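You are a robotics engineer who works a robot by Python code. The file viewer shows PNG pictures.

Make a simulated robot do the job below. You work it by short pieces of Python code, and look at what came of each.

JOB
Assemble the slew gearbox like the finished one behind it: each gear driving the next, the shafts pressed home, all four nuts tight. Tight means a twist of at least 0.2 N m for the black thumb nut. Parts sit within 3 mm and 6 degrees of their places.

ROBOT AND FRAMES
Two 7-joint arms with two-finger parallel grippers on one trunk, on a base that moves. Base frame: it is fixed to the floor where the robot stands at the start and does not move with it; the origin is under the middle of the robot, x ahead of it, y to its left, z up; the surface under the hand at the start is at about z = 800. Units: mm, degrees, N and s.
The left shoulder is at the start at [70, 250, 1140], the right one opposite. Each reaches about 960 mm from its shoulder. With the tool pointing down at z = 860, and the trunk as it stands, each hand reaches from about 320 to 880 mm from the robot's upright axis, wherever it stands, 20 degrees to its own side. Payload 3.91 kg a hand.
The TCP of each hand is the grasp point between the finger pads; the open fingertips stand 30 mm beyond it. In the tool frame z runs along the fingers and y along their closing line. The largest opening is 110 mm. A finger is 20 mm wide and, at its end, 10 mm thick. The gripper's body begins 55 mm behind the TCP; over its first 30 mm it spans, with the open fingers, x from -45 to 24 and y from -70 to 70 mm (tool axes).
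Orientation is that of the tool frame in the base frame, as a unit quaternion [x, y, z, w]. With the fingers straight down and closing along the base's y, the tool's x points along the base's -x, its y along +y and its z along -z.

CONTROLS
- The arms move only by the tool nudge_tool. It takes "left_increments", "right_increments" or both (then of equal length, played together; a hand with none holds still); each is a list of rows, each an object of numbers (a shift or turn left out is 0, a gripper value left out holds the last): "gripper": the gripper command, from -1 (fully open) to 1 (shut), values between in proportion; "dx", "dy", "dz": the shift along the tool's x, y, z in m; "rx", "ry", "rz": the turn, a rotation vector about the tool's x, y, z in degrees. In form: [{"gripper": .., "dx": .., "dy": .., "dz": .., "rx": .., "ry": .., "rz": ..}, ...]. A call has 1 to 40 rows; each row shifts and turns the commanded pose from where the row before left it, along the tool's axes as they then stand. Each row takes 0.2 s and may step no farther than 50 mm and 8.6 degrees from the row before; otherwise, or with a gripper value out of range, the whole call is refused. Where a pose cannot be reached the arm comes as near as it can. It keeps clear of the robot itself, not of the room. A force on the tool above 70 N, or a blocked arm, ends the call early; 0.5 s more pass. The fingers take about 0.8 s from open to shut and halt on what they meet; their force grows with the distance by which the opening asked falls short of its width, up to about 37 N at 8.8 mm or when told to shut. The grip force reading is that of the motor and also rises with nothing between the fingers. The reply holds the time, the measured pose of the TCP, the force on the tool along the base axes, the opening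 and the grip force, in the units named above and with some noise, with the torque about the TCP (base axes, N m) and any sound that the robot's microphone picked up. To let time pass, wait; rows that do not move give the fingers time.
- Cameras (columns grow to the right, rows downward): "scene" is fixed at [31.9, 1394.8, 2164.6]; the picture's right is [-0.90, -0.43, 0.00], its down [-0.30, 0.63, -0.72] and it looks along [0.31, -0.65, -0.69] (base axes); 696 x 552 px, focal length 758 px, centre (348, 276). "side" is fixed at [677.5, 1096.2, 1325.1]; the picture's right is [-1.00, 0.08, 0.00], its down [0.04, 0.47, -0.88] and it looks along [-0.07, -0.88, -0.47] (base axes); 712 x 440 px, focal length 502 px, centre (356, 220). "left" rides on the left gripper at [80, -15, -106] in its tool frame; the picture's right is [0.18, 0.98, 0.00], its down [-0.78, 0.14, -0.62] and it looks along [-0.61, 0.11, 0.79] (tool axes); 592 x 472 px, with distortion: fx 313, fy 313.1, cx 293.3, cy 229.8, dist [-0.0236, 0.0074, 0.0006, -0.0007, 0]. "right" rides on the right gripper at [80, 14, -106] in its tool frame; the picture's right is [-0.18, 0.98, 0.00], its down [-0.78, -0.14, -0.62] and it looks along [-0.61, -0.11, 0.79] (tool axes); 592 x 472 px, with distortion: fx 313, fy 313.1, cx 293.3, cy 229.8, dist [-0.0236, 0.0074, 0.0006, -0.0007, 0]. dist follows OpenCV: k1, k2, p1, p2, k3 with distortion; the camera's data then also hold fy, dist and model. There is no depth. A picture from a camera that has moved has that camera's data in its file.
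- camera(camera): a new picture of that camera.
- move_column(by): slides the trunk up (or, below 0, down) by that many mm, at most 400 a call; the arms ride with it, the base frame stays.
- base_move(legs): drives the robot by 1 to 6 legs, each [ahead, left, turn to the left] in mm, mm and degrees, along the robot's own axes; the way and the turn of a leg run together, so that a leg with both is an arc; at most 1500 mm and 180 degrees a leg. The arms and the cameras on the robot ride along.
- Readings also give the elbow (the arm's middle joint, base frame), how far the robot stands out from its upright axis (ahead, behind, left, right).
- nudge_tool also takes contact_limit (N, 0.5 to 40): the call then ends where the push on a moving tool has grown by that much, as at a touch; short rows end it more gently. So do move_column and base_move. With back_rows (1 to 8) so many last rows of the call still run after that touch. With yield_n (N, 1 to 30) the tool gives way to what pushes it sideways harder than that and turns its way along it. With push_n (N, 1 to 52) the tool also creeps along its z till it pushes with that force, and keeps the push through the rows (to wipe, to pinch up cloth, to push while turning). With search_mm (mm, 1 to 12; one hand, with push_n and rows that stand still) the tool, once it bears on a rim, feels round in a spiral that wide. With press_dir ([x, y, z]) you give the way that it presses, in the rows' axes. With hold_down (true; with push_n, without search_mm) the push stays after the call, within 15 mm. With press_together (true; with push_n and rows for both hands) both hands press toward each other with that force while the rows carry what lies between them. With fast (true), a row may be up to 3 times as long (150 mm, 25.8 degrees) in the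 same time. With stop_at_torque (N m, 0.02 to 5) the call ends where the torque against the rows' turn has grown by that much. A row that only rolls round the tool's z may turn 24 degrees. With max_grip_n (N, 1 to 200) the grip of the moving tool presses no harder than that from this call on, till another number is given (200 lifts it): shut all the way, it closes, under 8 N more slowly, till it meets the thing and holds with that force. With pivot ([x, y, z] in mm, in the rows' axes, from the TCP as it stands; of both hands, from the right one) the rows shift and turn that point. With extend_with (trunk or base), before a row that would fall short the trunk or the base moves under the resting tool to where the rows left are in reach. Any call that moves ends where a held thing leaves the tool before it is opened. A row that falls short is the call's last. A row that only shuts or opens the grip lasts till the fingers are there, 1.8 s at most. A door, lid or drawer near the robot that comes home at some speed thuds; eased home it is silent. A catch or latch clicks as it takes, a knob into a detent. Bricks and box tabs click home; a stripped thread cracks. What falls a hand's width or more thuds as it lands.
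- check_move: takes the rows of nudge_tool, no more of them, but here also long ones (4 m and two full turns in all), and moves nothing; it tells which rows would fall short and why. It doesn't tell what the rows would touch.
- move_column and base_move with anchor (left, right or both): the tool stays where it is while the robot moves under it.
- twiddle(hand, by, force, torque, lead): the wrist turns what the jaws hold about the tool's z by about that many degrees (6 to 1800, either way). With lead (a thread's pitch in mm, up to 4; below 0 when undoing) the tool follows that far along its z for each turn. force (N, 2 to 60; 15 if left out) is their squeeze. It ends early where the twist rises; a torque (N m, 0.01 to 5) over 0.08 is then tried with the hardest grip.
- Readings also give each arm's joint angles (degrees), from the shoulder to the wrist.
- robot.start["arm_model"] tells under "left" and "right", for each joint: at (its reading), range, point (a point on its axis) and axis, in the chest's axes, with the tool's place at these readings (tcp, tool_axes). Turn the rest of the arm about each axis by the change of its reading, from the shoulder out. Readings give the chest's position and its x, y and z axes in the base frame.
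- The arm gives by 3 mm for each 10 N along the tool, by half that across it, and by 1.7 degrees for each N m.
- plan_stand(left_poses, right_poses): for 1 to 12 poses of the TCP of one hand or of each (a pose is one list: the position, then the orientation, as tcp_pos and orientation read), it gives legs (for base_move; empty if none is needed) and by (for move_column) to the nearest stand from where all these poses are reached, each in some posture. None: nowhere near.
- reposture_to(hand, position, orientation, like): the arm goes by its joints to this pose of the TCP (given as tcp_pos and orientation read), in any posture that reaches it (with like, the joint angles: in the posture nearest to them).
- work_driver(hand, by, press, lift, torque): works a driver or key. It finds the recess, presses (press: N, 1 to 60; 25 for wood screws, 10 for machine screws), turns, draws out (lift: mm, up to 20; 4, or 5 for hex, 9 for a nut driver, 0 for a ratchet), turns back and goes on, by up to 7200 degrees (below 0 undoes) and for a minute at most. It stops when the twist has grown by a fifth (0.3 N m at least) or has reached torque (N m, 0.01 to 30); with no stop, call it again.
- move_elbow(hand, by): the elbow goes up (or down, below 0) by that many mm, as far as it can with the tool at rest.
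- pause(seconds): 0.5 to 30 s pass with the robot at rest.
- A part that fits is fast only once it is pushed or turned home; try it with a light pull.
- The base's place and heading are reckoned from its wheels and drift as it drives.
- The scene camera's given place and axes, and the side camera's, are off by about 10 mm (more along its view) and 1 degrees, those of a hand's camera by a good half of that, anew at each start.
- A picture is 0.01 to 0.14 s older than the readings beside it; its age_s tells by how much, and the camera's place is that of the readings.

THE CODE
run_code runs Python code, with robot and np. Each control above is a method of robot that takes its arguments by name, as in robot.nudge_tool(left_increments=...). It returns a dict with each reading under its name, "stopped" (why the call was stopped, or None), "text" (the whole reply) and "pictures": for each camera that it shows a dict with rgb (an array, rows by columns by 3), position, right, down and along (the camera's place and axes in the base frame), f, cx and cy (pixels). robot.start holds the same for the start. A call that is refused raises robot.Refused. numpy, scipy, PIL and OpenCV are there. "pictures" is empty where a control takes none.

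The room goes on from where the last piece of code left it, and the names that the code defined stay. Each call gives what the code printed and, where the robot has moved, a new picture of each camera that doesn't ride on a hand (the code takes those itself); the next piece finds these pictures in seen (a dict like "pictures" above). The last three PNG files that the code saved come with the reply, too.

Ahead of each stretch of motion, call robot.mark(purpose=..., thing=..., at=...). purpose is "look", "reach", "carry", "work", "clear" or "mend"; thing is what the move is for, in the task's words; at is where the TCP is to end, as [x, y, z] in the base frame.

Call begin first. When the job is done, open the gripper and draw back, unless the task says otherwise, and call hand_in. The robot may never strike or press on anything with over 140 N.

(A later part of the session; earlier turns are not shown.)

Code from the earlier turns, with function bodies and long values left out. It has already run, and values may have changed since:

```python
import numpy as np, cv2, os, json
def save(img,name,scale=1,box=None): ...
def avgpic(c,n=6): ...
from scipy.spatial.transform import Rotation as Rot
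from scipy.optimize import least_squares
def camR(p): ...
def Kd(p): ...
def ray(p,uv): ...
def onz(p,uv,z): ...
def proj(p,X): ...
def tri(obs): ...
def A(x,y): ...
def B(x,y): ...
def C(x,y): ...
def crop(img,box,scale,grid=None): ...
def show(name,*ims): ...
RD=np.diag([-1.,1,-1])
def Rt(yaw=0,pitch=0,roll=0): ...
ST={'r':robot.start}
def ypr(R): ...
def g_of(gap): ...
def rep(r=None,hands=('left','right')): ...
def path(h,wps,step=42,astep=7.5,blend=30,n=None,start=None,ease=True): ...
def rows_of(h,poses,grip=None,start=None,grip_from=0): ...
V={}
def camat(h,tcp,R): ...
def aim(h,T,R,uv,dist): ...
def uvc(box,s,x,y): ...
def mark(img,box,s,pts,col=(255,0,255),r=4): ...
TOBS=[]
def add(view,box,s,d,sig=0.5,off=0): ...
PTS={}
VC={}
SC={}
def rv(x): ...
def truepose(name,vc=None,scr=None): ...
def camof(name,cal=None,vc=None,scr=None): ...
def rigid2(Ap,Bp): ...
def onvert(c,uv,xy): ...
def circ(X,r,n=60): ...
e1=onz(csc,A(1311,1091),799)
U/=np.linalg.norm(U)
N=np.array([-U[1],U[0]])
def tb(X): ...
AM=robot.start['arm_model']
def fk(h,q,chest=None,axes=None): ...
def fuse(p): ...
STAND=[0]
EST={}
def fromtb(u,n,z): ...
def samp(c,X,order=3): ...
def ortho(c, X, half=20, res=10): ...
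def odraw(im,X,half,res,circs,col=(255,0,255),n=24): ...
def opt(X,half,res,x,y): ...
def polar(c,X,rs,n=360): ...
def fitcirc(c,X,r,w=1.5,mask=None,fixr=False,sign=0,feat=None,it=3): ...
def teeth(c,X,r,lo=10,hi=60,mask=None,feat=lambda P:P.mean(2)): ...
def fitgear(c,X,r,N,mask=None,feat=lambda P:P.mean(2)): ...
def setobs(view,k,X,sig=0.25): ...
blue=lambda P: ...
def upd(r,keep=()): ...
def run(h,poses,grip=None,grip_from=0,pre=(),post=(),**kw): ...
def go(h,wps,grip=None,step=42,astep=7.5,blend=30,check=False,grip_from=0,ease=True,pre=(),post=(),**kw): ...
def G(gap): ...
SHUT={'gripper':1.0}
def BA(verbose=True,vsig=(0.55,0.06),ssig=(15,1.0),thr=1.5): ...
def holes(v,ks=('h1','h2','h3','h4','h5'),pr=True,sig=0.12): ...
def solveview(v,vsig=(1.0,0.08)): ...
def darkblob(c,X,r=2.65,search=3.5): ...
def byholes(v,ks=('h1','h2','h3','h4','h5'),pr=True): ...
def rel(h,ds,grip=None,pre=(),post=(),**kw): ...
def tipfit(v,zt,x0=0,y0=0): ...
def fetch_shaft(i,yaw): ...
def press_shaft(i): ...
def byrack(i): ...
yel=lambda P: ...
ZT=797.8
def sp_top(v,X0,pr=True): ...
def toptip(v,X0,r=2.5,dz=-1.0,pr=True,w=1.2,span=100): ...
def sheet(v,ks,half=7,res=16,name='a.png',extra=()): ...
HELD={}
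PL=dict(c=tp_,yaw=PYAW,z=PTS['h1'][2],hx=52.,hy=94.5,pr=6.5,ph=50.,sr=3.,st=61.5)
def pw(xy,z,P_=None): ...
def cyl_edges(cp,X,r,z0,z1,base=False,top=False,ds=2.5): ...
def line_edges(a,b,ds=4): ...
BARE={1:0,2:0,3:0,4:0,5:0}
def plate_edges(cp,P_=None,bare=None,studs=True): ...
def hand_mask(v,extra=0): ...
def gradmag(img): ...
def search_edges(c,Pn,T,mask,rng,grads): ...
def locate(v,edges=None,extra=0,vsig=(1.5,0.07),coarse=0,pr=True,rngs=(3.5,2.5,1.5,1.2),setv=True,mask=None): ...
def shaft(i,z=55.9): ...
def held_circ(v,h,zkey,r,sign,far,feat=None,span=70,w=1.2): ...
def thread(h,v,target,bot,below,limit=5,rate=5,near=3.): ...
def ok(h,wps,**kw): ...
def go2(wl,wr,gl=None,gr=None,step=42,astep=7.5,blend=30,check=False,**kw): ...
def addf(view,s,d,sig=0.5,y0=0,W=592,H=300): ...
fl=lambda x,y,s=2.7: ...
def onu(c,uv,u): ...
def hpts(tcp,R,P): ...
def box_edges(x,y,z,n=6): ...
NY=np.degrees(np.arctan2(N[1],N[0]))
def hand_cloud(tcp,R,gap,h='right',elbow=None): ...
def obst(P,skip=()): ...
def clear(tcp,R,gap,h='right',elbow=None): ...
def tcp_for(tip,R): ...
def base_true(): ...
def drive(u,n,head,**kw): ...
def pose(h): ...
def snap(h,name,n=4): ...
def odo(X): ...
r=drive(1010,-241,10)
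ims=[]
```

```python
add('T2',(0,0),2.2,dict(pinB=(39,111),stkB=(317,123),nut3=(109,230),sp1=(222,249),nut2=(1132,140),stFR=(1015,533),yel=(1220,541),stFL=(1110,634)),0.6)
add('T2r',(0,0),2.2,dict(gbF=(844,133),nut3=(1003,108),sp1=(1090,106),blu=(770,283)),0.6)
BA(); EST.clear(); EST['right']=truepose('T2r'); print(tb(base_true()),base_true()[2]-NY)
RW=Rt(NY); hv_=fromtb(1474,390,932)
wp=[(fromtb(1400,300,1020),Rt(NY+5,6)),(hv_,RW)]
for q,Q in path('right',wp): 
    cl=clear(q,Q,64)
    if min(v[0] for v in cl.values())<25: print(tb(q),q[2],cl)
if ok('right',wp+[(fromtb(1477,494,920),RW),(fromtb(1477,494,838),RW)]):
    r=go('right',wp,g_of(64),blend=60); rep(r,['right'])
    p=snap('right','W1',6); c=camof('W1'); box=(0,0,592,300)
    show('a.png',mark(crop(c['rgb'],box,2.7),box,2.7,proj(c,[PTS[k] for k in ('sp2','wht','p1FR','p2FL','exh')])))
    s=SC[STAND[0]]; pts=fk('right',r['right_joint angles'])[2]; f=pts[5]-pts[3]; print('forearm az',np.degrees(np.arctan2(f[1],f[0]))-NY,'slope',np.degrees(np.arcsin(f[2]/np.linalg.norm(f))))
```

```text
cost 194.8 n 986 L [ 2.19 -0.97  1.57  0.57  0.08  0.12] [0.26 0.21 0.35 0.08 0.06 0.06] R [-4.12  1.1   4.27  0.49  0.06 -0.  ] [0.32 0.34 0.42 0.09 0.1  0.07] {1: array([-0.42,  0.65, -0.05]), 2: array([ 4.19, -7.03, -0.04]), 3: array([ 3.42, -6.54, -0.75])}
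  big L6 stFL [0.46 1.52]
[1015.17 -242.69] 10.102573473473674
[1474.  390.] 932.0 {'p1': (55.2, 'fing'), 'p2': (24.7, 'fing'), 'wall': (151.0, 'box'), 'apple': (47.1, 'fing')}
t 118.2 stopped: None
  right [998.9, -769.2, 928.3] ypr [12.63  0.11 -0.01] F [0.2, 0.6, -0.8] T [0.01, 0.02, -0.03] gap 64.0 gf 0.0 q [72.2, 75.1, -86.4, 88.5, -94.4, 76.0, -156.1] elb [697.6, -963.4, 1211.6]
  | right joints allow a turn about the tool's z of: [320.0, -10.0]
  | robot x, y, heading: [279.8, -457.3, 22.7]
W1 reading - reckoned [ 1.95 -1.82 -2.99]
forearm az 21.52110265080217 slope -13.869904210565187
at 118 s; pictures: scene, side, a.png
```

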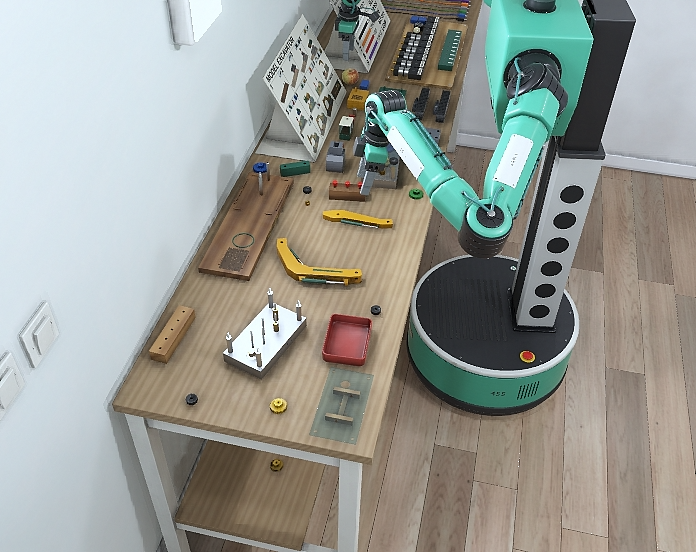

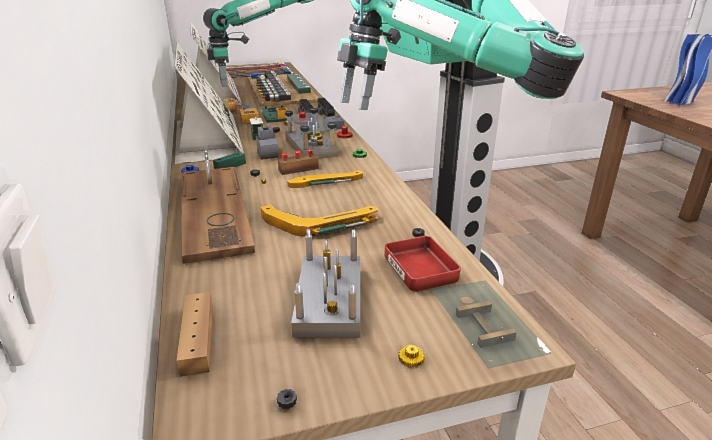

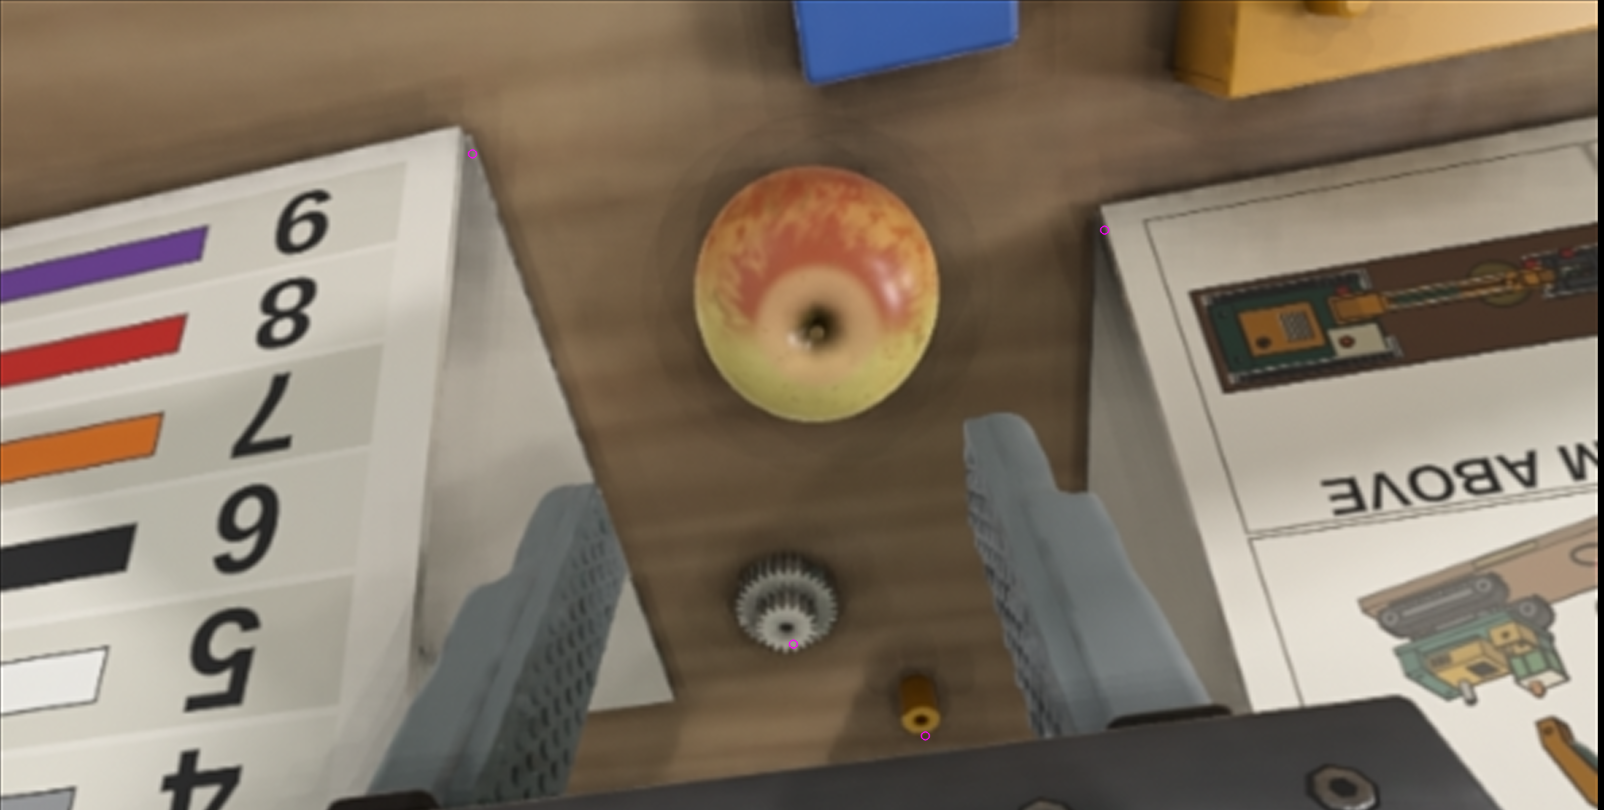

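```python
add('W1',box,2.7,dict(wht=(787,627),sp2=(920,719),p1FR=(1100,207),p2FL=(462,126)),0.4)
TOBS.append(('W1','W1',np.array([10,32.,30]),np.array(uvc(box,2.7,965,421)),0.7)); TOBS.append(('W1','W1',np.array([10,-32.,30]),np.array(uvc(box,2.7,597,485)),0.7))
BA(); c=camof('W1'); tcp,R=truepose('W1'); EST['right']=(tcp,R); print('tcp',tb(tcp),tcp[2],ypr(R)[0]-NY,VC['W1'])
for k in ('sp2','wht','p1FR','p2FL'): print(k,PTS[k],tb(PTS[k]))
for nm,uv,z in (('p2 base edge',(673,700),800),('p2 base edge',(560,378),800),('p1 base edge',(1087,480),800),('apple',(817,293),826)): print(nm,tb(onz(c,uvc(box,2.7,*uv),z)))
X,ph,q=fitgear(c,PTS['wht'],9,18); print(X,tb(X),ph,q,teeth(c,X-[0,0,9],16,20))
```

```text
cost 205.4 n 1004 L [ 2.22 -0.88  1.58  0.58  0.12  0.06] [0.26 0.21 0.35 0.07 0.06 0.06] R [-3.99  1.08  4.08  0.44  0.09 -0.06] [0.29 0.29 0.38 0.08 0.09 0.06] {1: array([-0.36,  0.42, -0.04]), 2: array([ 3.39, -6.96, -0.08]), 3: array([ 5.81, -8.45, -0.51])}
  big L6 stFL [0.46 1.52]
  big sc p1TR [0.22 3.03]
tcp [1475.77  395.86] 929.4422001072777 0.234531840739578 [ 0.43  0.22  0.44  0.01 -0.02 -0.  ]
sp2 [1140.02 -732.18  815.83] [1453.98  540.79]
wht [1099.93 -780.9   814.8 ] [1493.42  491.54]
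p1FR [ 972.75 -705.32  800.68] [1393.34  382.61]
p2FL [ 959.71 -862.52  800.38] [1544.5   337.55]
p2 base edge [1544.35  530.38]
p2 base edge [1542.97  402.11]
p1 base edge [1393.78  461.92]
apple [1466.42  383.55]
[1100.18 -781.29  814.8 ] [1493.86  491.71] -0.26021761223276774 0.3100787953691553 (np.int64(32), np.float64(-0.33707642394765214), np.float64(5.088443554828396))
at 118 s; pictures: none, as the robot has not moved
```

```python
def ik(h,tcp,R,q0=None):
    """true-frame pose -> joints near q0, and the elbow in the true frame"""
    r=ST['r']; s=SC.get(STAND[0],np.zeros(3)); c=np.array([*r['robot x, y, heading'][:2],0]); Z=rv([0,0,s[2]])
    C=Z@(np.array(r['chest position'])-c)+c+np.r_[s[:2],0]; Ax=Z@np.array(r['chest axes']).T
    q0=np.array(r[h+'_joint angles'],float) if q0 is None else q0; rg=np.array(AM[h]['range'],float)
    def f(q):
        a,b,_=fk(h,q,C,Ax); return np.r_[a-tcp,np.degrees(Rot.from_matrix(b@R.T).as_rotvec())*3,(q-q0)*0.02]
    s_=least_squares(f,np.clip(q0,rg[:,0]+.01,rg[:,1]-.01),bounds=(rg[:,0],rg[:,1])); return s_.x,fk(h,s_.x,C,Ax)[2][3],np.abs(s_.fun[:6]).max()
def sweep(h,wps,gap,thr=25,**kw):
    q=None; worst={}
    for p_,Q in path(h,wps,**kw):
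        q,el,err=ik(h,p_,Q,q)
        for k,v in clear(p_,Q,gap,h,el).items():
            if k not in worst or v[0]<worst[k][0]: worst[k]=v
    print('clear',worst,'q',q.round(0),'err',round(err,1))
wp=[(fromtb(1476,491.5,905),RW),(fromtb(1476,491.5,866),RW)]
sweep('right',wp+[(fromtb(1476,491.5,838),RW)],64,step=20)
```

```text
clear {'p1': (29.4, 'body'), 'p2': (15.0, 'body'), 'wall': (49.5, 'box'), 'apple': (43.1, 'fing')} q [  67.   57.  -87.   58.  -92.   70. -168.] err 0.0
at 118 s; pictures: none, as the robot has not moved
```

```python
RW=Rt(NY-2); wp=[(fromtb(1476,491.5,912),RW),(fromtb(1476,491.5,866),RW)]
r=go('right',wp,step=22,blend=35); rep(r,['right'])
p=snap('right','W2',6); c=camof('W2'); box=(0,0,592,300)
X,ph,q=fitgear(c,PTS['wht'],9,18); print(X-PTS['wht'],ph,q); setobs('W2','wht',X,0.2)
show('a.png',mark(crop(c['rgb'],box,2.7),box,2.7,proj(c,[PTS[k] for k in ('sp2','wht','p1FR','p2FL')])))
```

```text
t 120.9 stopped: None
  right [1092.4, -748.1, 867.3] ypr [10.55 -0.11  0.01] F [-0.4, 0.0, -0.3] T [0.0, 0.01, -0.01] gap 64.0 gf 0.0 q [69.3, 59.3, -84.9, 62.8, -93.6, 73.7, -164.2] elb [761.5, -885.9, 1162.5]
  | right joints allow a turn about the tool's z of: [330.0, 0.0]
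  | robot x, y, heading: [279.8, -457.3, 22.7]
W2 reading - reckoned [-0.91  0.19  1.18]
[ 0.14 -1.56  0.  ] -0.10355241374697677 0.4955844103727062
at 121 s; pictures: scene, side, a.png
```

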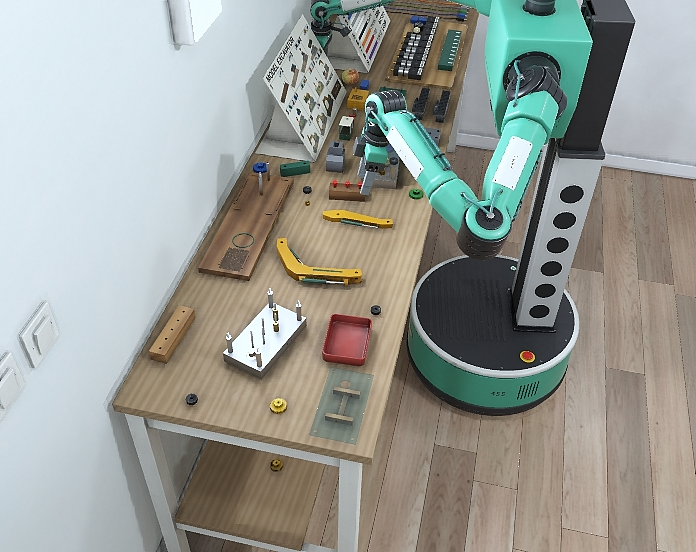

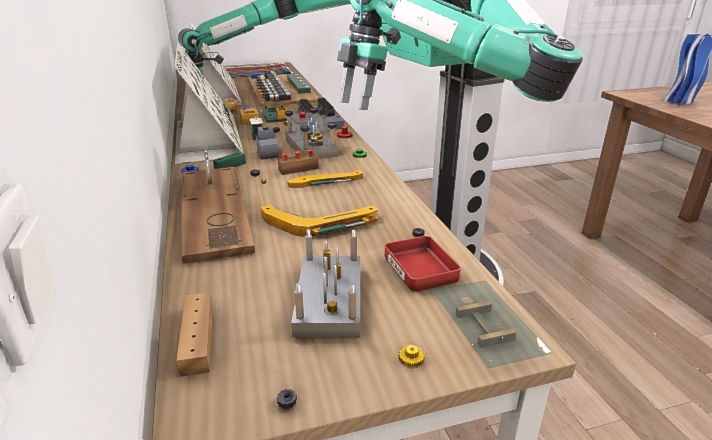

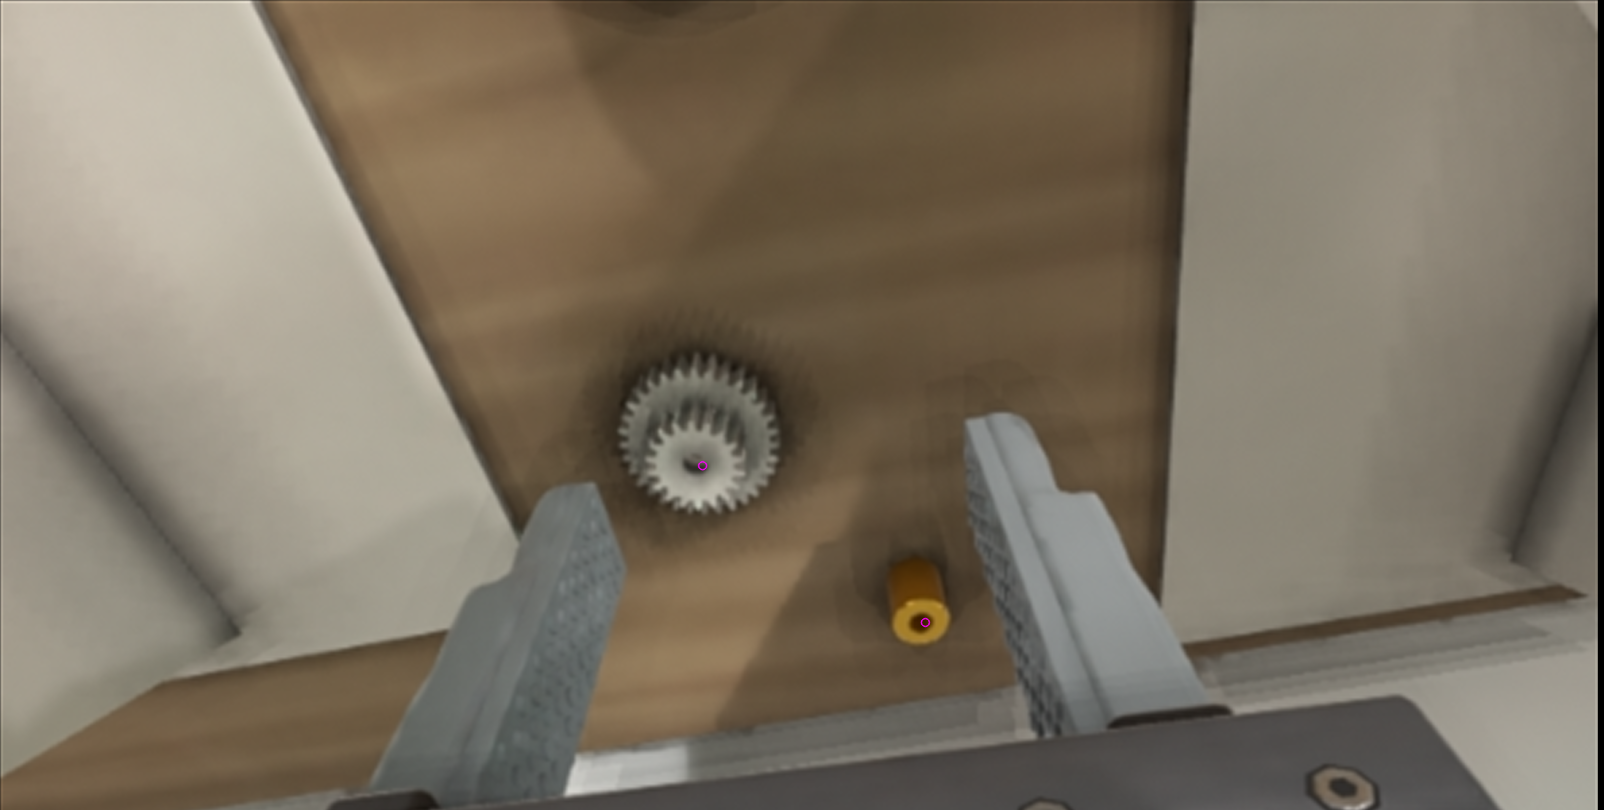

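```python
Xs=sp_top('W2',PTS['sp2']); setobs('W2','sp2',Xs,0.25); BA(False)
c=camof('W2'); tcp,R=truepose('W2'); EST['right']=(tcp,R); X=PTS['wht']
for z in (804,806,808): print(z,fitgear(c,np.r_[X[:2],z],16,32))
print('gear',X,'in tool',R.T@(X-tcp),'tcp',tb(tcp),tcp[2], 'edges',tb(onz(c,uvc(box,2.7,400,275),800)),tb(onz(c,uvc(box,2.7,1178,300),800)))
tg=np.r_[X[:2]+17*RW[:2,1],838.0]; print(tb(tg))
r=go('right',[(tg,RW)],step=14,post=[G(52),G(40),G(28),SHUT]); rep(r,['right'])
p=snap('right','W3',6); c=camof('W3'); tcp,R=truepose('W3')
box=(200,110,400,260); show('a.png',crop(p['rgb'],box,5))
```

```text
W2 top [1140.15 -733.13  815.83] [ 0.13 -0.94  0.  ] 2.75 0.04 0.99
804 (array([1100.79, -781.86,  804.  ]), np.float64(-0.3714930112445595), np.float64(0.42231568995766283))
806 (array([1099.79, -781.59,  806.  ]), np.float64(-0.37444646120812525), np.float64(0.43806100596679376))
808 (array([1098.76, -781.33,  808.  ]), np.float64(-0.3825394149038869), np.float64(0.4420119704953275))
gear [1100.01 -781.68  814.87] in tool [ -1.3  -19.24  52.13] tcp [1474.96  490.88] 867.0144734758687 edges [1541.96  446.89] [1394.51  483.58]
[1477.21  492.06]
t 123.7 stopped: None
  right [1094.9, -749.2, 837.4] ypr [10.44  0.02  0.23] F [-0.3, 0.2, 0.3] T [0.01, -0.01, 0.01] gap 15.8 gf 37.4 q [66.8, 57.6, -84.9, 59.6, -93.3, 70.9, -165.8] elb [766.1, -880.7, 1152.4]
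  | left_mean force: [-0.18, 0.01, -0.11]
  | right_mean force: [-0.05, -0.07, 0.09]
  | right joints allow a turn about the tool's z of: [330.0, 0.0]
  | robot x, y, heading: [279.8, -457.3, 22.7]
W3 reading - reckoned [ 0.48  0.85 -0.19]
at 124 s; pictures: scene, side, a.png
```

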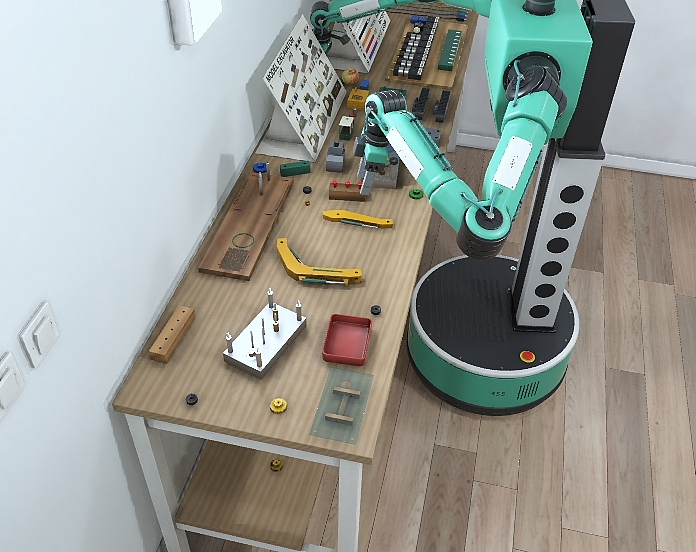

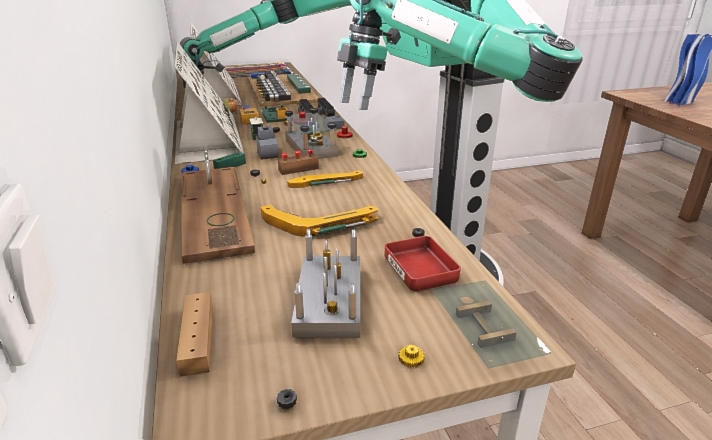

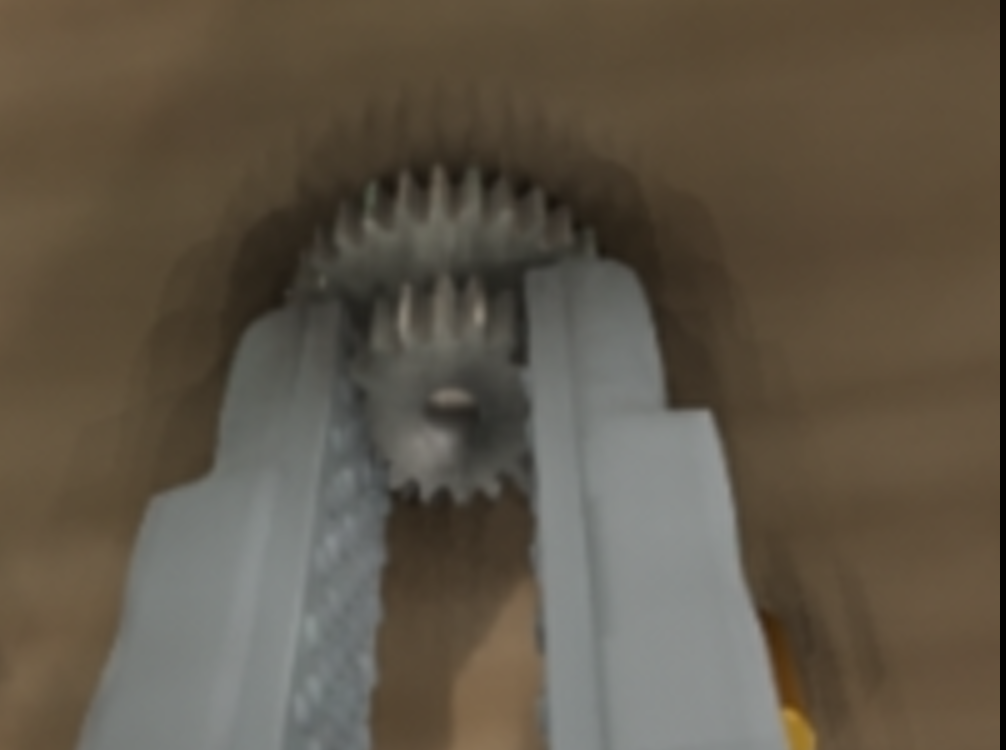

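```python
HELD['right']=dict(zt=tcp[2]-PTS['wht'][2]); print(HELD['right'])
wp=[(np.r_[tcp[:2],915],None),(fromtb(1472,385,950),RW),(fromtb(1330,230,1010),Rt(-25))]
sweep('right',wp,20,step=25,blend=35)
robot.mark(purpose='carry',thing='white gear',at=odo(shaft(1,0)+[0,0,40]))
r=go('right',wp,step=30,blend=35); rep(r,['right'])
p=snap('right','W4',6)
RS=Rt(15); g=np.r_[PTS['sp1'][:2],ZT+30+1.5]
wp=[(g+[-30,15,110],Rt(18,2)),(g+[0,0,30],RS)]
if ok('left',wp+[(g,RS)]):
    robot.mark(purpose='reach',thing='9 mm spacer',at=odo(g))
    r=go('left',wp,g_of(30),blend=50); rep(r,['left'])
    p=snap('left','S1a',6); X=sp_top('S1a',PTS['sp1']); c=camof('S1a')
    show('a.png',crop(V['W4']['rgb'],(220,120,360,240),5),crop(p['rgb'],(100,30,450,260),2.6))
```

```text
{'zt': np.float64(22.93860023158652)}
clear {'p1': (29.5, 'body'), 'p2': (13.3, 'body'), 'wall': (47.8, 'box'), 'apple': (55.3, 'fing')} q [ 75.  83. -82. 129. -95.  87. -86.] err 0.0
t 127.8 stopped: None
  right [805.8, -661.0, 1009.4] ypr [-24.49   0.1   -0.45] F [-0.3, -0.2, 0.2] T [-0.01, 0.0, -0.04] gap 15.8 gf 37.7 q [73.2, 83.2, -79.5, 129.7, -95.6, 86.9, -86.2] elb [653.5, -993.5, 1226.4]
  | right joints allow a turn about the tool's z of: [250.0, -80.0]
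  | robot x, y, heading: [279.8, -457.3, 22.7]
W4 reading - reckoned [-0.63 -0.25 -0.27]
t 131.1 stopped: None
  left [807.0, -89.3, 858.8] ypr [15.51  0.23 -0.03] F [-0.4, 0.8, 0.0] T [-0.03, -0.01, 0.02] gap 29.6 gf 0.1 q [54.5, 25.9, -64.4, 84.5, 57.6, -94.0, 42.9] elb [467.2, 64.9, 1036.3]
  | left joints allow a turn about the tool's z of: [220.0, -170.0]
  | robot x, y, heading: [279.8, -457.3, 22.6]
S1a reading - reckoned [ 1.59  0.82 -0.33]
S1a top [ 814.05 -104.94  806.51] [-0.5  -1.39  0.  ] 2.87 0.054 0.98
at 131 s; pictures: scene, side, a.png
```

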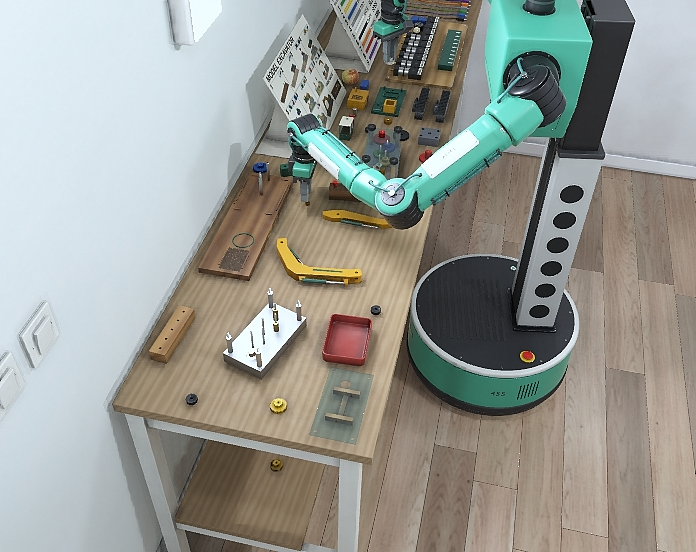

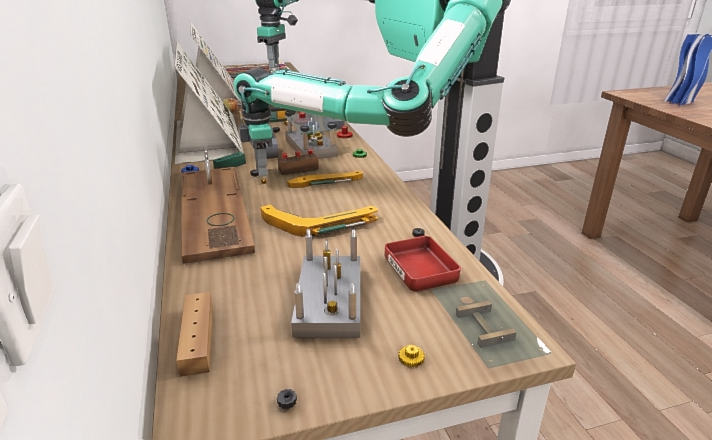

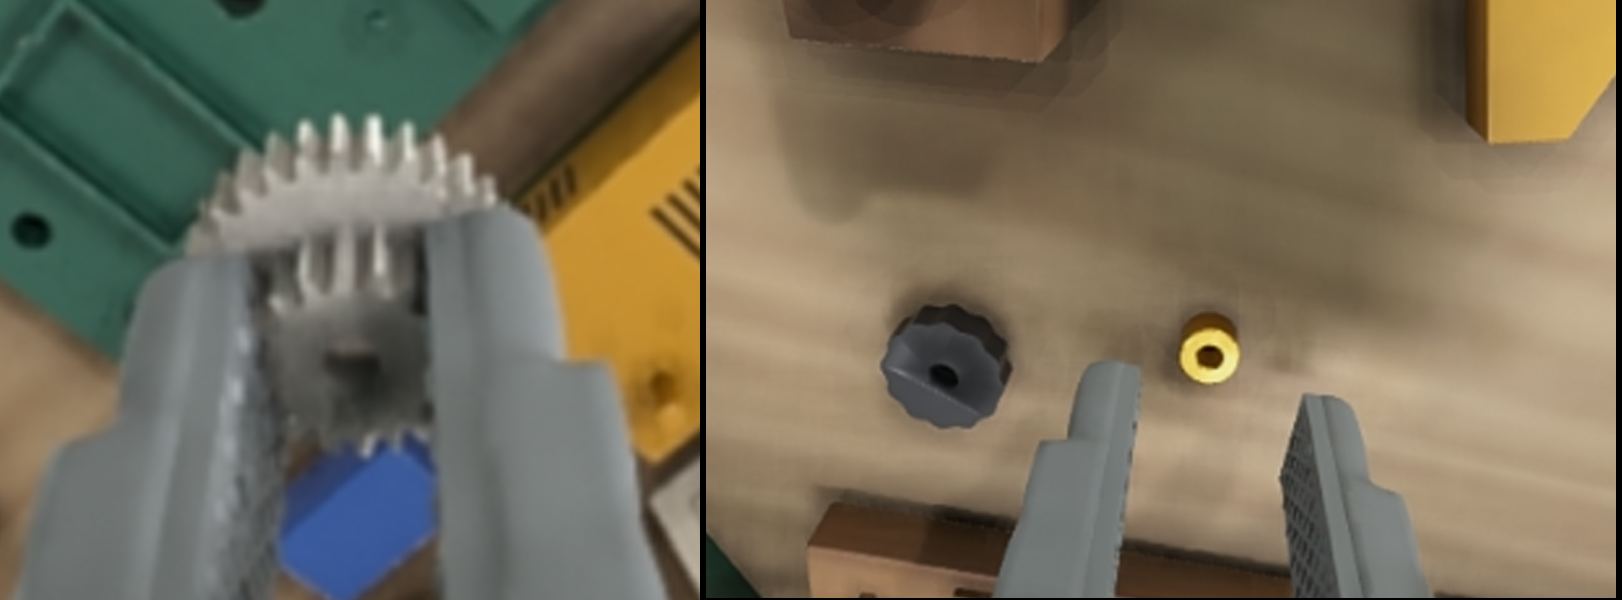

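```python
r=go('left',[(np.r_[X[:2],830.3],RS)],g_of(26),step=14,post=[SHUT]); rep(r,['left'])
p=snap('left','S1b',6); tcp,R=truepose('S1b'); X=sp_top('S1b',np.r_[X[:2],ZT+9])
HELD['left']=dict(top=R.T@(X-tcp),bot=R.T@(X-[0,0,9]-tcp)); print(HELD['left'])
show('a.png',crop(p['rgb'],(220,120,360,240),5))
if 10<r['left_finger_gap']<13:
    robot.mark(purpose='carry',thing='9 mm spacer',at=odo(shaft(2,0)+[0,0,33]))
    r=go('left',[(np.r_[tcp[:2],900],None),(fromtb(800,300,975),Rt(3))],step=38,blend=40)
    r=drive(400,-262,10); rep(r)
    snap('left','S1c',6); snap('right','W5',6)
    ims=[]
    for v in ('S1c','W5'):
        c=camof(v); box=(0,0,592,300); ims.append(mark(crop(c['rgb'],box,2),box,2,proj(c,[PTS[k] for k in ('sp1','nut3','pinB','pinM','pinF','stkB','stkF','t1','t2','t3','t4','t5','stFR','stBR','stFL','stBL','yel','nut2')])))
    show('b.png',np.concatenate(ims,0))
```

```text
t 132.9 stopped: None
  left [804.3, -91.5, 832.2] ypr [15.51  0.11 -0.02] F [-1.1, -0.2, -0.5] T [0.02, 0.01, 0.02] gap 11.7 gf 37.1 q [52.6, 25.4, -65.2, 82.9, 56.0, -91.6, 42.3] elb [461.1, 59.5, 1022.9]
  | left joints allow a turn about the tool's z of: [220.0, -170.0]
  | robot x, y, heading: [279.8, -457.3, 22.7]
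S1b reading - reckoned [-1.02  1.21  1.02]
S1b top [ 813.94 -103.58  806.8 ] [-0.11  1.37  0.  ] 3.12 0.071 0.69
{'top': array([-0.87, -0.09, 24.52]), 'bot': array([-0.86, -0.09, 33.52])}
base [ 401.61 -267.3 ] 9.453654999971286 None
t 138.6 stopped: None
  left [612.2, 460.9, 975.5] ypr [ 2.75 -0.12 -0.11] F [0.2, -0.3, 0.0] T [0.04, 0.01, 0.01] gap 11.7 gf 37.4 q [65.3, 30.5, -68.9, 101.2, 70.4, -101.1, 45.6] elb [326.4, 692.6, 1102.5]
  right [650.1, -71.1, 1009.7] ypr [-25.43   0.01  -0.58] F [0.1, -0.3, -0.9] T [-0.03, -0.04, -0.02] gap 15.8 gf 37.1 q [78.1, 83.3, -84.9, 129.8, -95.6, 86.1, -86.1] elb [490.1, -407.1, 1231.4]
  | robot x, y, heading: [127.2, 140.3, 21.8]
Traceback (most recent call last):
  File "code67", line 13, in <module>
    c=camof(v); box=(0,0,592,300); ims.append(mark(crop(c['rgb'],box,2),box,2,proj(c,[PTS[k] for k in ('sp1','nut3','pinB','pinM','pinF','stkB','stkF','t1','t2','t3','t4','t5','stFR','stBR','stFL','stBL','yel','nut2')])))
                                              ~~~~^^^^^^^^^^^^^^^^^^^^^^^^^^^^^^^^^^^^^^^^^^^^^^^^^^^^^^^^^^^^^^^^^^^^^^^^^^^^^^^^^^^^^^^^^^^^^^^^^^^^^^^^^^^^^^^^^^^^^^^^^^^^^^^^^^^^^^^^^^^^^^^^^^^^^^^^^^^^^^^^^^^^^^^^^^
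  File "code11", line 5, in mark
    cv2.circle(img,(int(round((s*(u-box[0]+.5)-.5)*8)),int(round((s*(v-box[1]+.5)-.5)*8))),r*8,col,1,cv2.LINE_AA,3)
    ~~~~~~~~~~^^^^^^^^^^^^^^^^^^^^^^^^^^^^^^^^^^^^^^^^^^^^^^^^^^^^^^^^^^^^^^^^^^^^^^^^^^^^^^^^^^^^^^^^^^^^^^^^^^^^^
cv2.error: OpenCV(4.12.0) :-1: error: (-5:Bad argument) in function 'circle'
> Overload resolution failed:
>  - Can't parse 'center'. Sequence item with index 0 has a wrong type
>  - Can't parse 'center'. Sequence item with index 0 has a wrong type
at 139 s; pictures: scene, side, a.png
```

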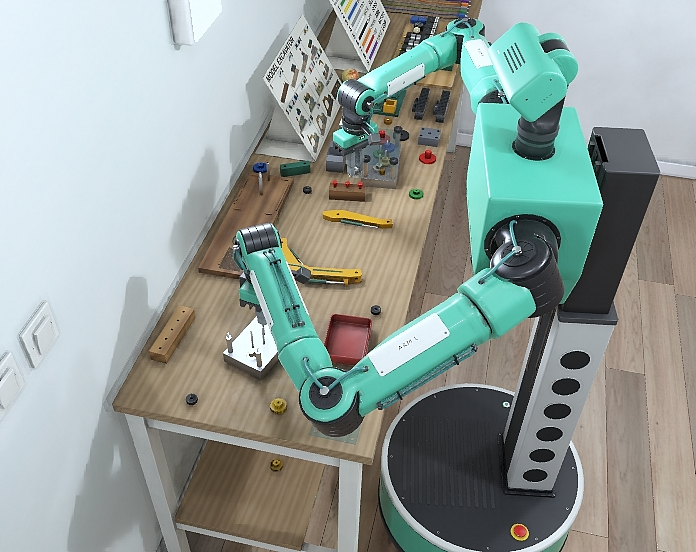

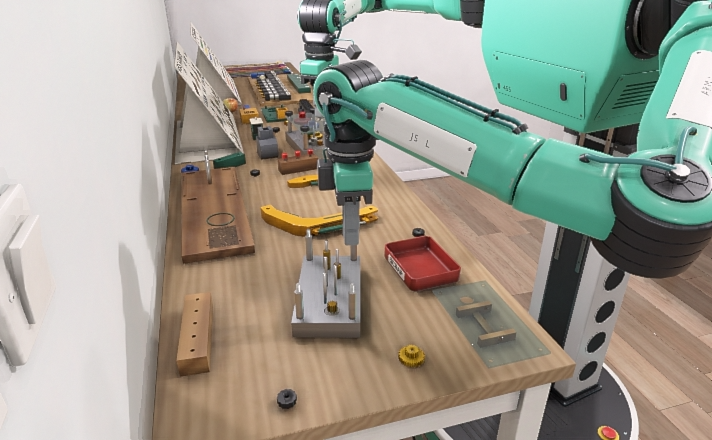

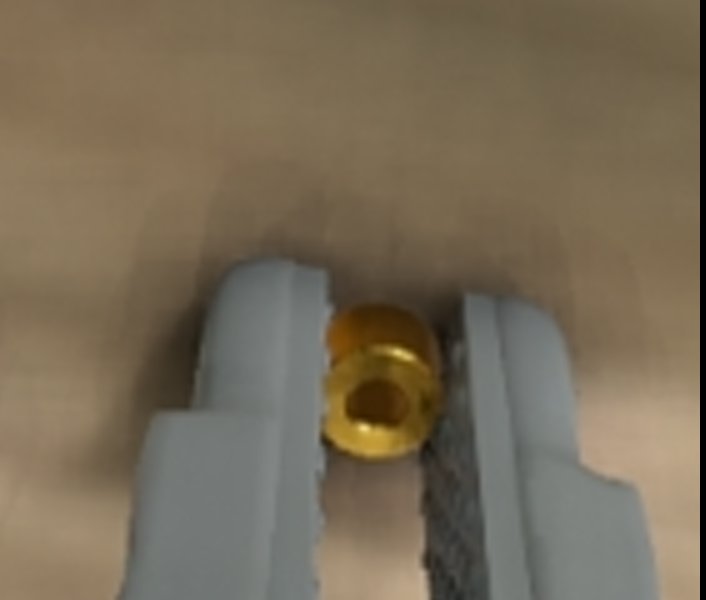

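```python
def mark(img,box,s,pts,col=(255,0,255),r=4):
    for u,v in pts:
        if abs(u)<2000 and abs(v)<2000: cv2.circle(img,(int(round((s*(u-box[0]+.5)-.5)*8)),int(round((s*(v-box[1]+.5)-.5)*8))),r*8,col,1,cv2.LINE_AA,3)
    return img
def absorb(v):
    """move the view's level shift and heading into the stand's correction"""
    tcp,R=truepose(v); p=V[v]; st=p['stand']; th=SC[st][2]+VC[v][5]; c=np.array([*p['base'][:2],0])
    d=tcp-(rv([0,0,th])@(p['tcp']-c)+c); SC[st]=np.array([d[0],d[1],th]); VC[v]=VC[v]*[0,0,1,1,1,0]; EST.clear(); EST[p['hand']]=truepose(v); print('stand',st,SC[st],'base',tb(base_true()),base_true()[2]-NY)
def overlay(v,edges=None,box=(0,0,592,300),s=2.2):
    c=camof(v); return mark(crop(c['rgb'],box,s),box,s,proj(c,(edges or plate_edges)(c['position'])[0]),r=1)
res=locate('S1c',extra=(7,34),vsig=(15,15,1.5,.07,.07,1.5),coarse=14,rngs=(5,4,3,2,1.5,1.2)); absorb('S1c')
show('a.png',overlay('S1c'))
```

```text
S1c corr [ 8.44  3.52 -0.38  0.02 -0.   -0.29] n 444 med 0.11 tcp [629.5  451.71 975.44] [ 1.96 -0.06 -0.22]
stand 4 [12.68 -2.56 -0.79] base [ 397.19 -259.37] 9.158831273713444
at 139 s; pictures: a.png
```

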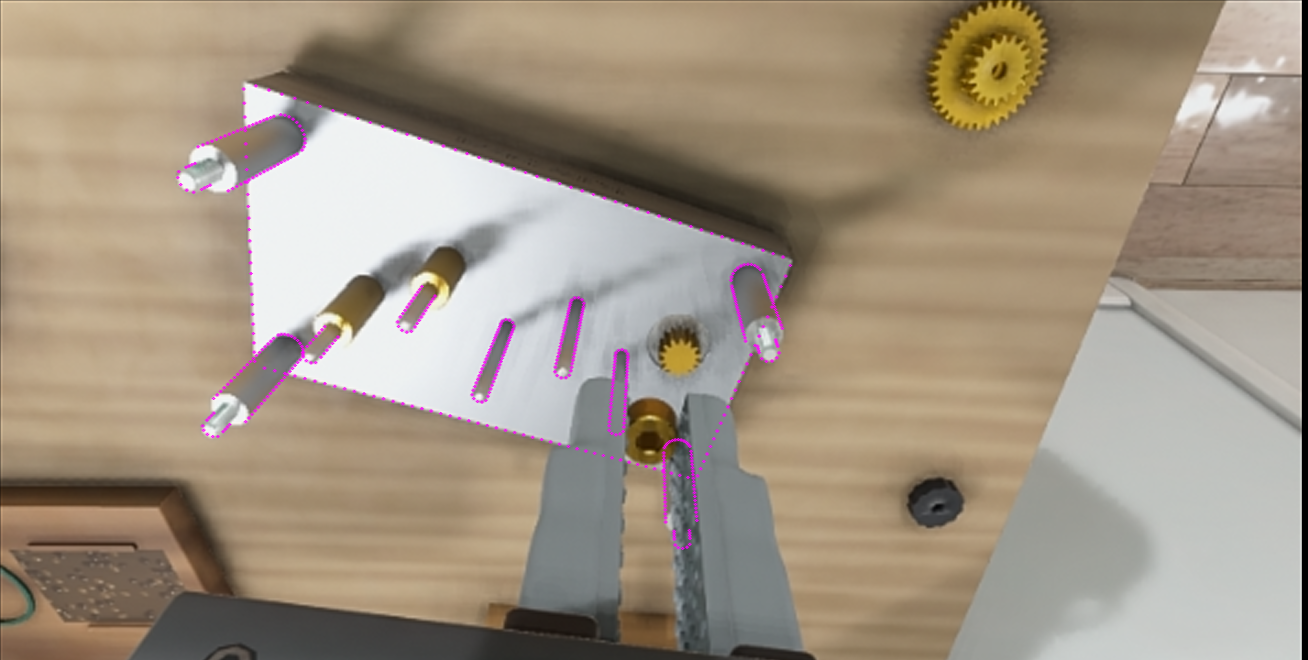

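```python
RP=Rt(-4.5); tg=shaft(2)+[0,0,14]-RP@HELD['left']['bot']
r=go('left',[(tg+[0,0,18],RP),(tg,RP)],step=22,blend=15,post=[{'dx':0}])
p=snap('left','S1d',6); locate('S1d',extra=(7,34))
a=held_circ('S1d','left','top',2.9,1,False,span=180); b=held_circ('S1d','left','top',6.5,0,True,span=60,feat=yel); d=held_circ('S1d','left','bot',6.5,1,False,span=55); print(a,b,d)
show('a.png',crop(p['rgb'],(220,110,380,240),4))
```

```text
S1d reading - reckoned [ 0.38 -1.27 -0.03]
S1d corr [ 0.03  0.3   0.63 -0.03  0.02  0.08] n 434 med 0.11 tcp [653.2  427.52 931.42] [-4.39  0.13  0.3 ]
(array([-0.97, -0.17, 24.52]), np.float64(3.07), 0.093) (array([-0.31, -0.15, 24.52]), 6.5, 0.096) (array([-1.24, -0.05, 33.53]), 6.5, 0.043)
at 140 s; pictures: scene, side, a.png
```

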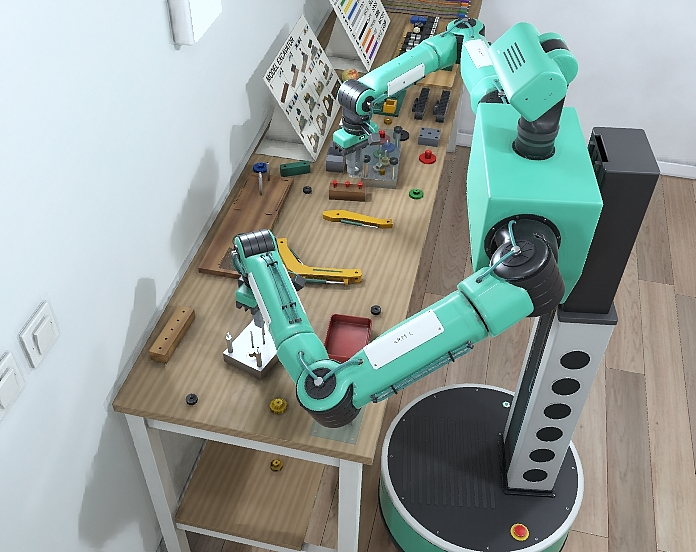

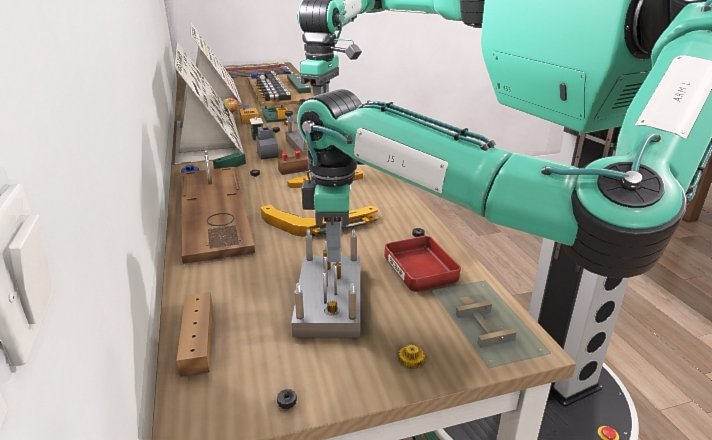

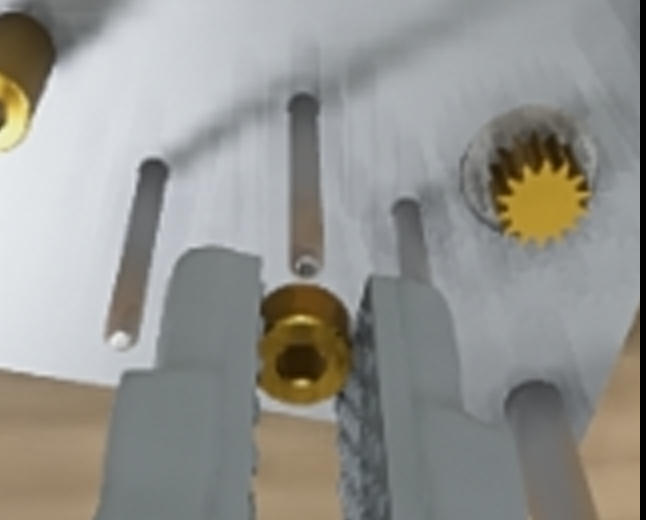

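```python
r=thread('left','S1d',shaft(2),HELD['left']['bot'],55.9+1.0,rate=6)
p=snap('left','S1e',4); locate('S1e',extra=(7,34)); tcp,R=truepose('S1e'); print(tcp+R@HELD['left']['bot']-shaft(2,0))
show('a.png',crop(p['rgb'],(150,100,450,280),3))
```

```text
offset [ 0.5 -0.8 14.6]
t 144.2 stopped: stopped in row 16 (left hand): the force on the tool changed by as much as was asked; the commanded pose now lies on the row's line, as far along as the tool got
  left [636.7, 437.4, 861.0] ypr [-3.67  0.1   0.35] F [0.0, -0.3, -0.2] T [0.01, -0.02, 0.03] gap 11.7 gf 37.2 q [58.6, 25.2, -74.6, 91.2, 61.4, -91.2, 36.3] elb [338.5, 664.0, 1052.8]
  | left joints allow a turn about the tool's z of: [210.0, -160.0]
  | robot x, y, heading: [127.2, 140.2, 21.8]
  | stopped in row 16 (left hand): the force on the tool changed by as much as was asked; the commanded pose now lies on the row's line, as far along as the tool got
S1e corr [-0.04  0.34  0.55 -0.04  0.02  0.04] n 251 med 0.11 tcp [652.27 428.27 861.43] [-4.37  0.12  0.24]
[-0.44 -0.09  0.51]
at 144 s; pictures: scene, side, a.png
```

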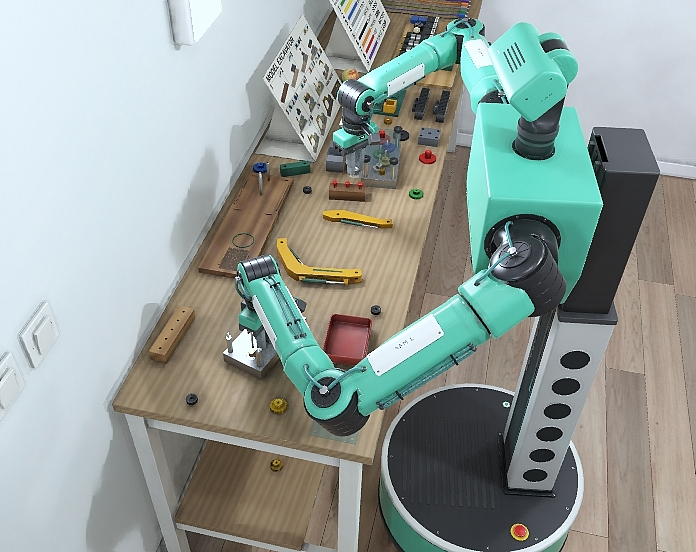

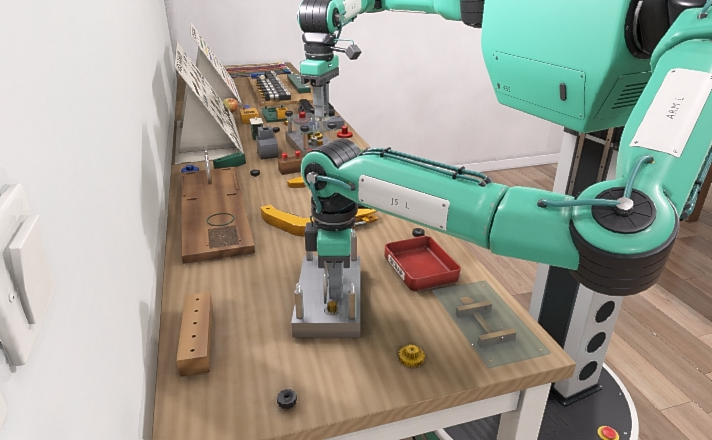

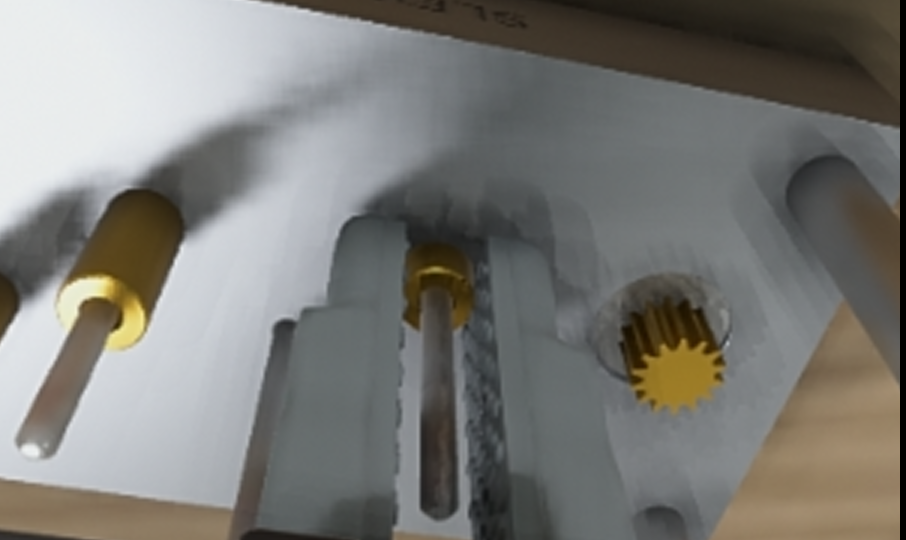

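```python
BARE[2]=9
c=camof('S1e'); X,phM,q=fitgear(c,pw(PL['motor'],13.8),7,14); print('motor',X-pw(PL['motor'],13.8),phM,q); PH={'motor':phM}; MOT=X
def toolcam(v,Rh=None):
    """the camera in a frame that rides with the tool: origin at the TCP, z up along the held part's axis"""
    c=camat(V[v]['hand'],np.zeros(3),RD if Rh is None else Rh); c['rgb']=V[v]['rgb']; return c
def gear_outline(X,N,ph,sector=None):
    P=[]
    for k in range(N):
        a=ph+360/N*k
        if sector is None or sector(a%360): P.append(np.array(X)+(N/2+1)*np.array([np.cos(np.radians(a)),np.sin(np.radians(a)),0]))
    return P
def sec(*spans): return lambda a:sum((np.abs((np.asarray(a)-c0+180)%360-180)<w) for c0,w in spans)*1.
def held_gear(v,zt,Nw,Rh=None,x0=(0,0),ph=9.3,feat=lambda P:P.mean(2),res=14):
    c=toolcam(v,Rh); T0=np.array([x0[0],x0[1],-zt]); az=np.degrees(np.arctan2(c['position'][1],c['position'][0]))
    Xp,pp,qp=fitgear(c,T0,9,18,mask=sec((180,48),(0,42)),feat=feat)
    Xw,pw_,qw=fitgear(c,T0-[0,0,ph],Nw/2,Nw,mask=sec((180,50)),feat=feat)
    Xb,rb,eb=fitcirc(c,T0,2.7,w=1.0)
    print(v,'pinion',Xp,round(pp,2),round(qp,2),'wheel',Xw,round(pw_,2),round(qw,2),'bore',Xb,round(rb,2),round(eb,2))
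    return c,Xp,pp,Xw,pw_
def gear_pics(c,X,pp,Nw,pwh,ph=9.3,res=14):
    a=odraw(ortho(c,X,14,res*1.5),X,14,res*1.5,[(q,0) for q in gear_outline(X,18,pp)]+[(X,2.7)],n=8); Xw=X-[0,0,ph]; hw=Nw/2+4
    b=odraw(ortho(c,Xw,hw,res*21/hw),Xw,hw,res*21/hw,[(q,0) for q in gear_outline(Xw,Nw,pwh)],n=1); return a,b
for v in ('W3','W4','W5'): c,Xp,pp,Xw,pwh=held_gear(v,HELD['right']['zt'],32)
show('a.png',*gear_pics(c,Xp,pp,32,pwh))
```

```text
motor [-0.19  0.24  0.  ] 9.361488378962934 0.3740661758202154
W3 pinion [ -0.67  -0.34 -22.94] -5.3 0.13 wheel [ -0.9   -0.26 -32.24] 5.46 0.08 bore [  0.13   0.14 -22.94] 1.77 0.18
W4 pinion [  0.46  -0.11 -22.94] -5.7 0.14 wheel [ -0.63   0.76 -32.24] -2.84 0.12 bore [  0.58   0.03 -22.94] 2.28 0.21
W5 pinion [ -0.01  -0.19 -22.94] -4.08 0.22 wheel [ -1.15   2.06 -32.24] 1.67 0.1 bore [ -0.76  -0.32 -22.94] 2.31 0.07
at 144 s; pictures: a.png
```

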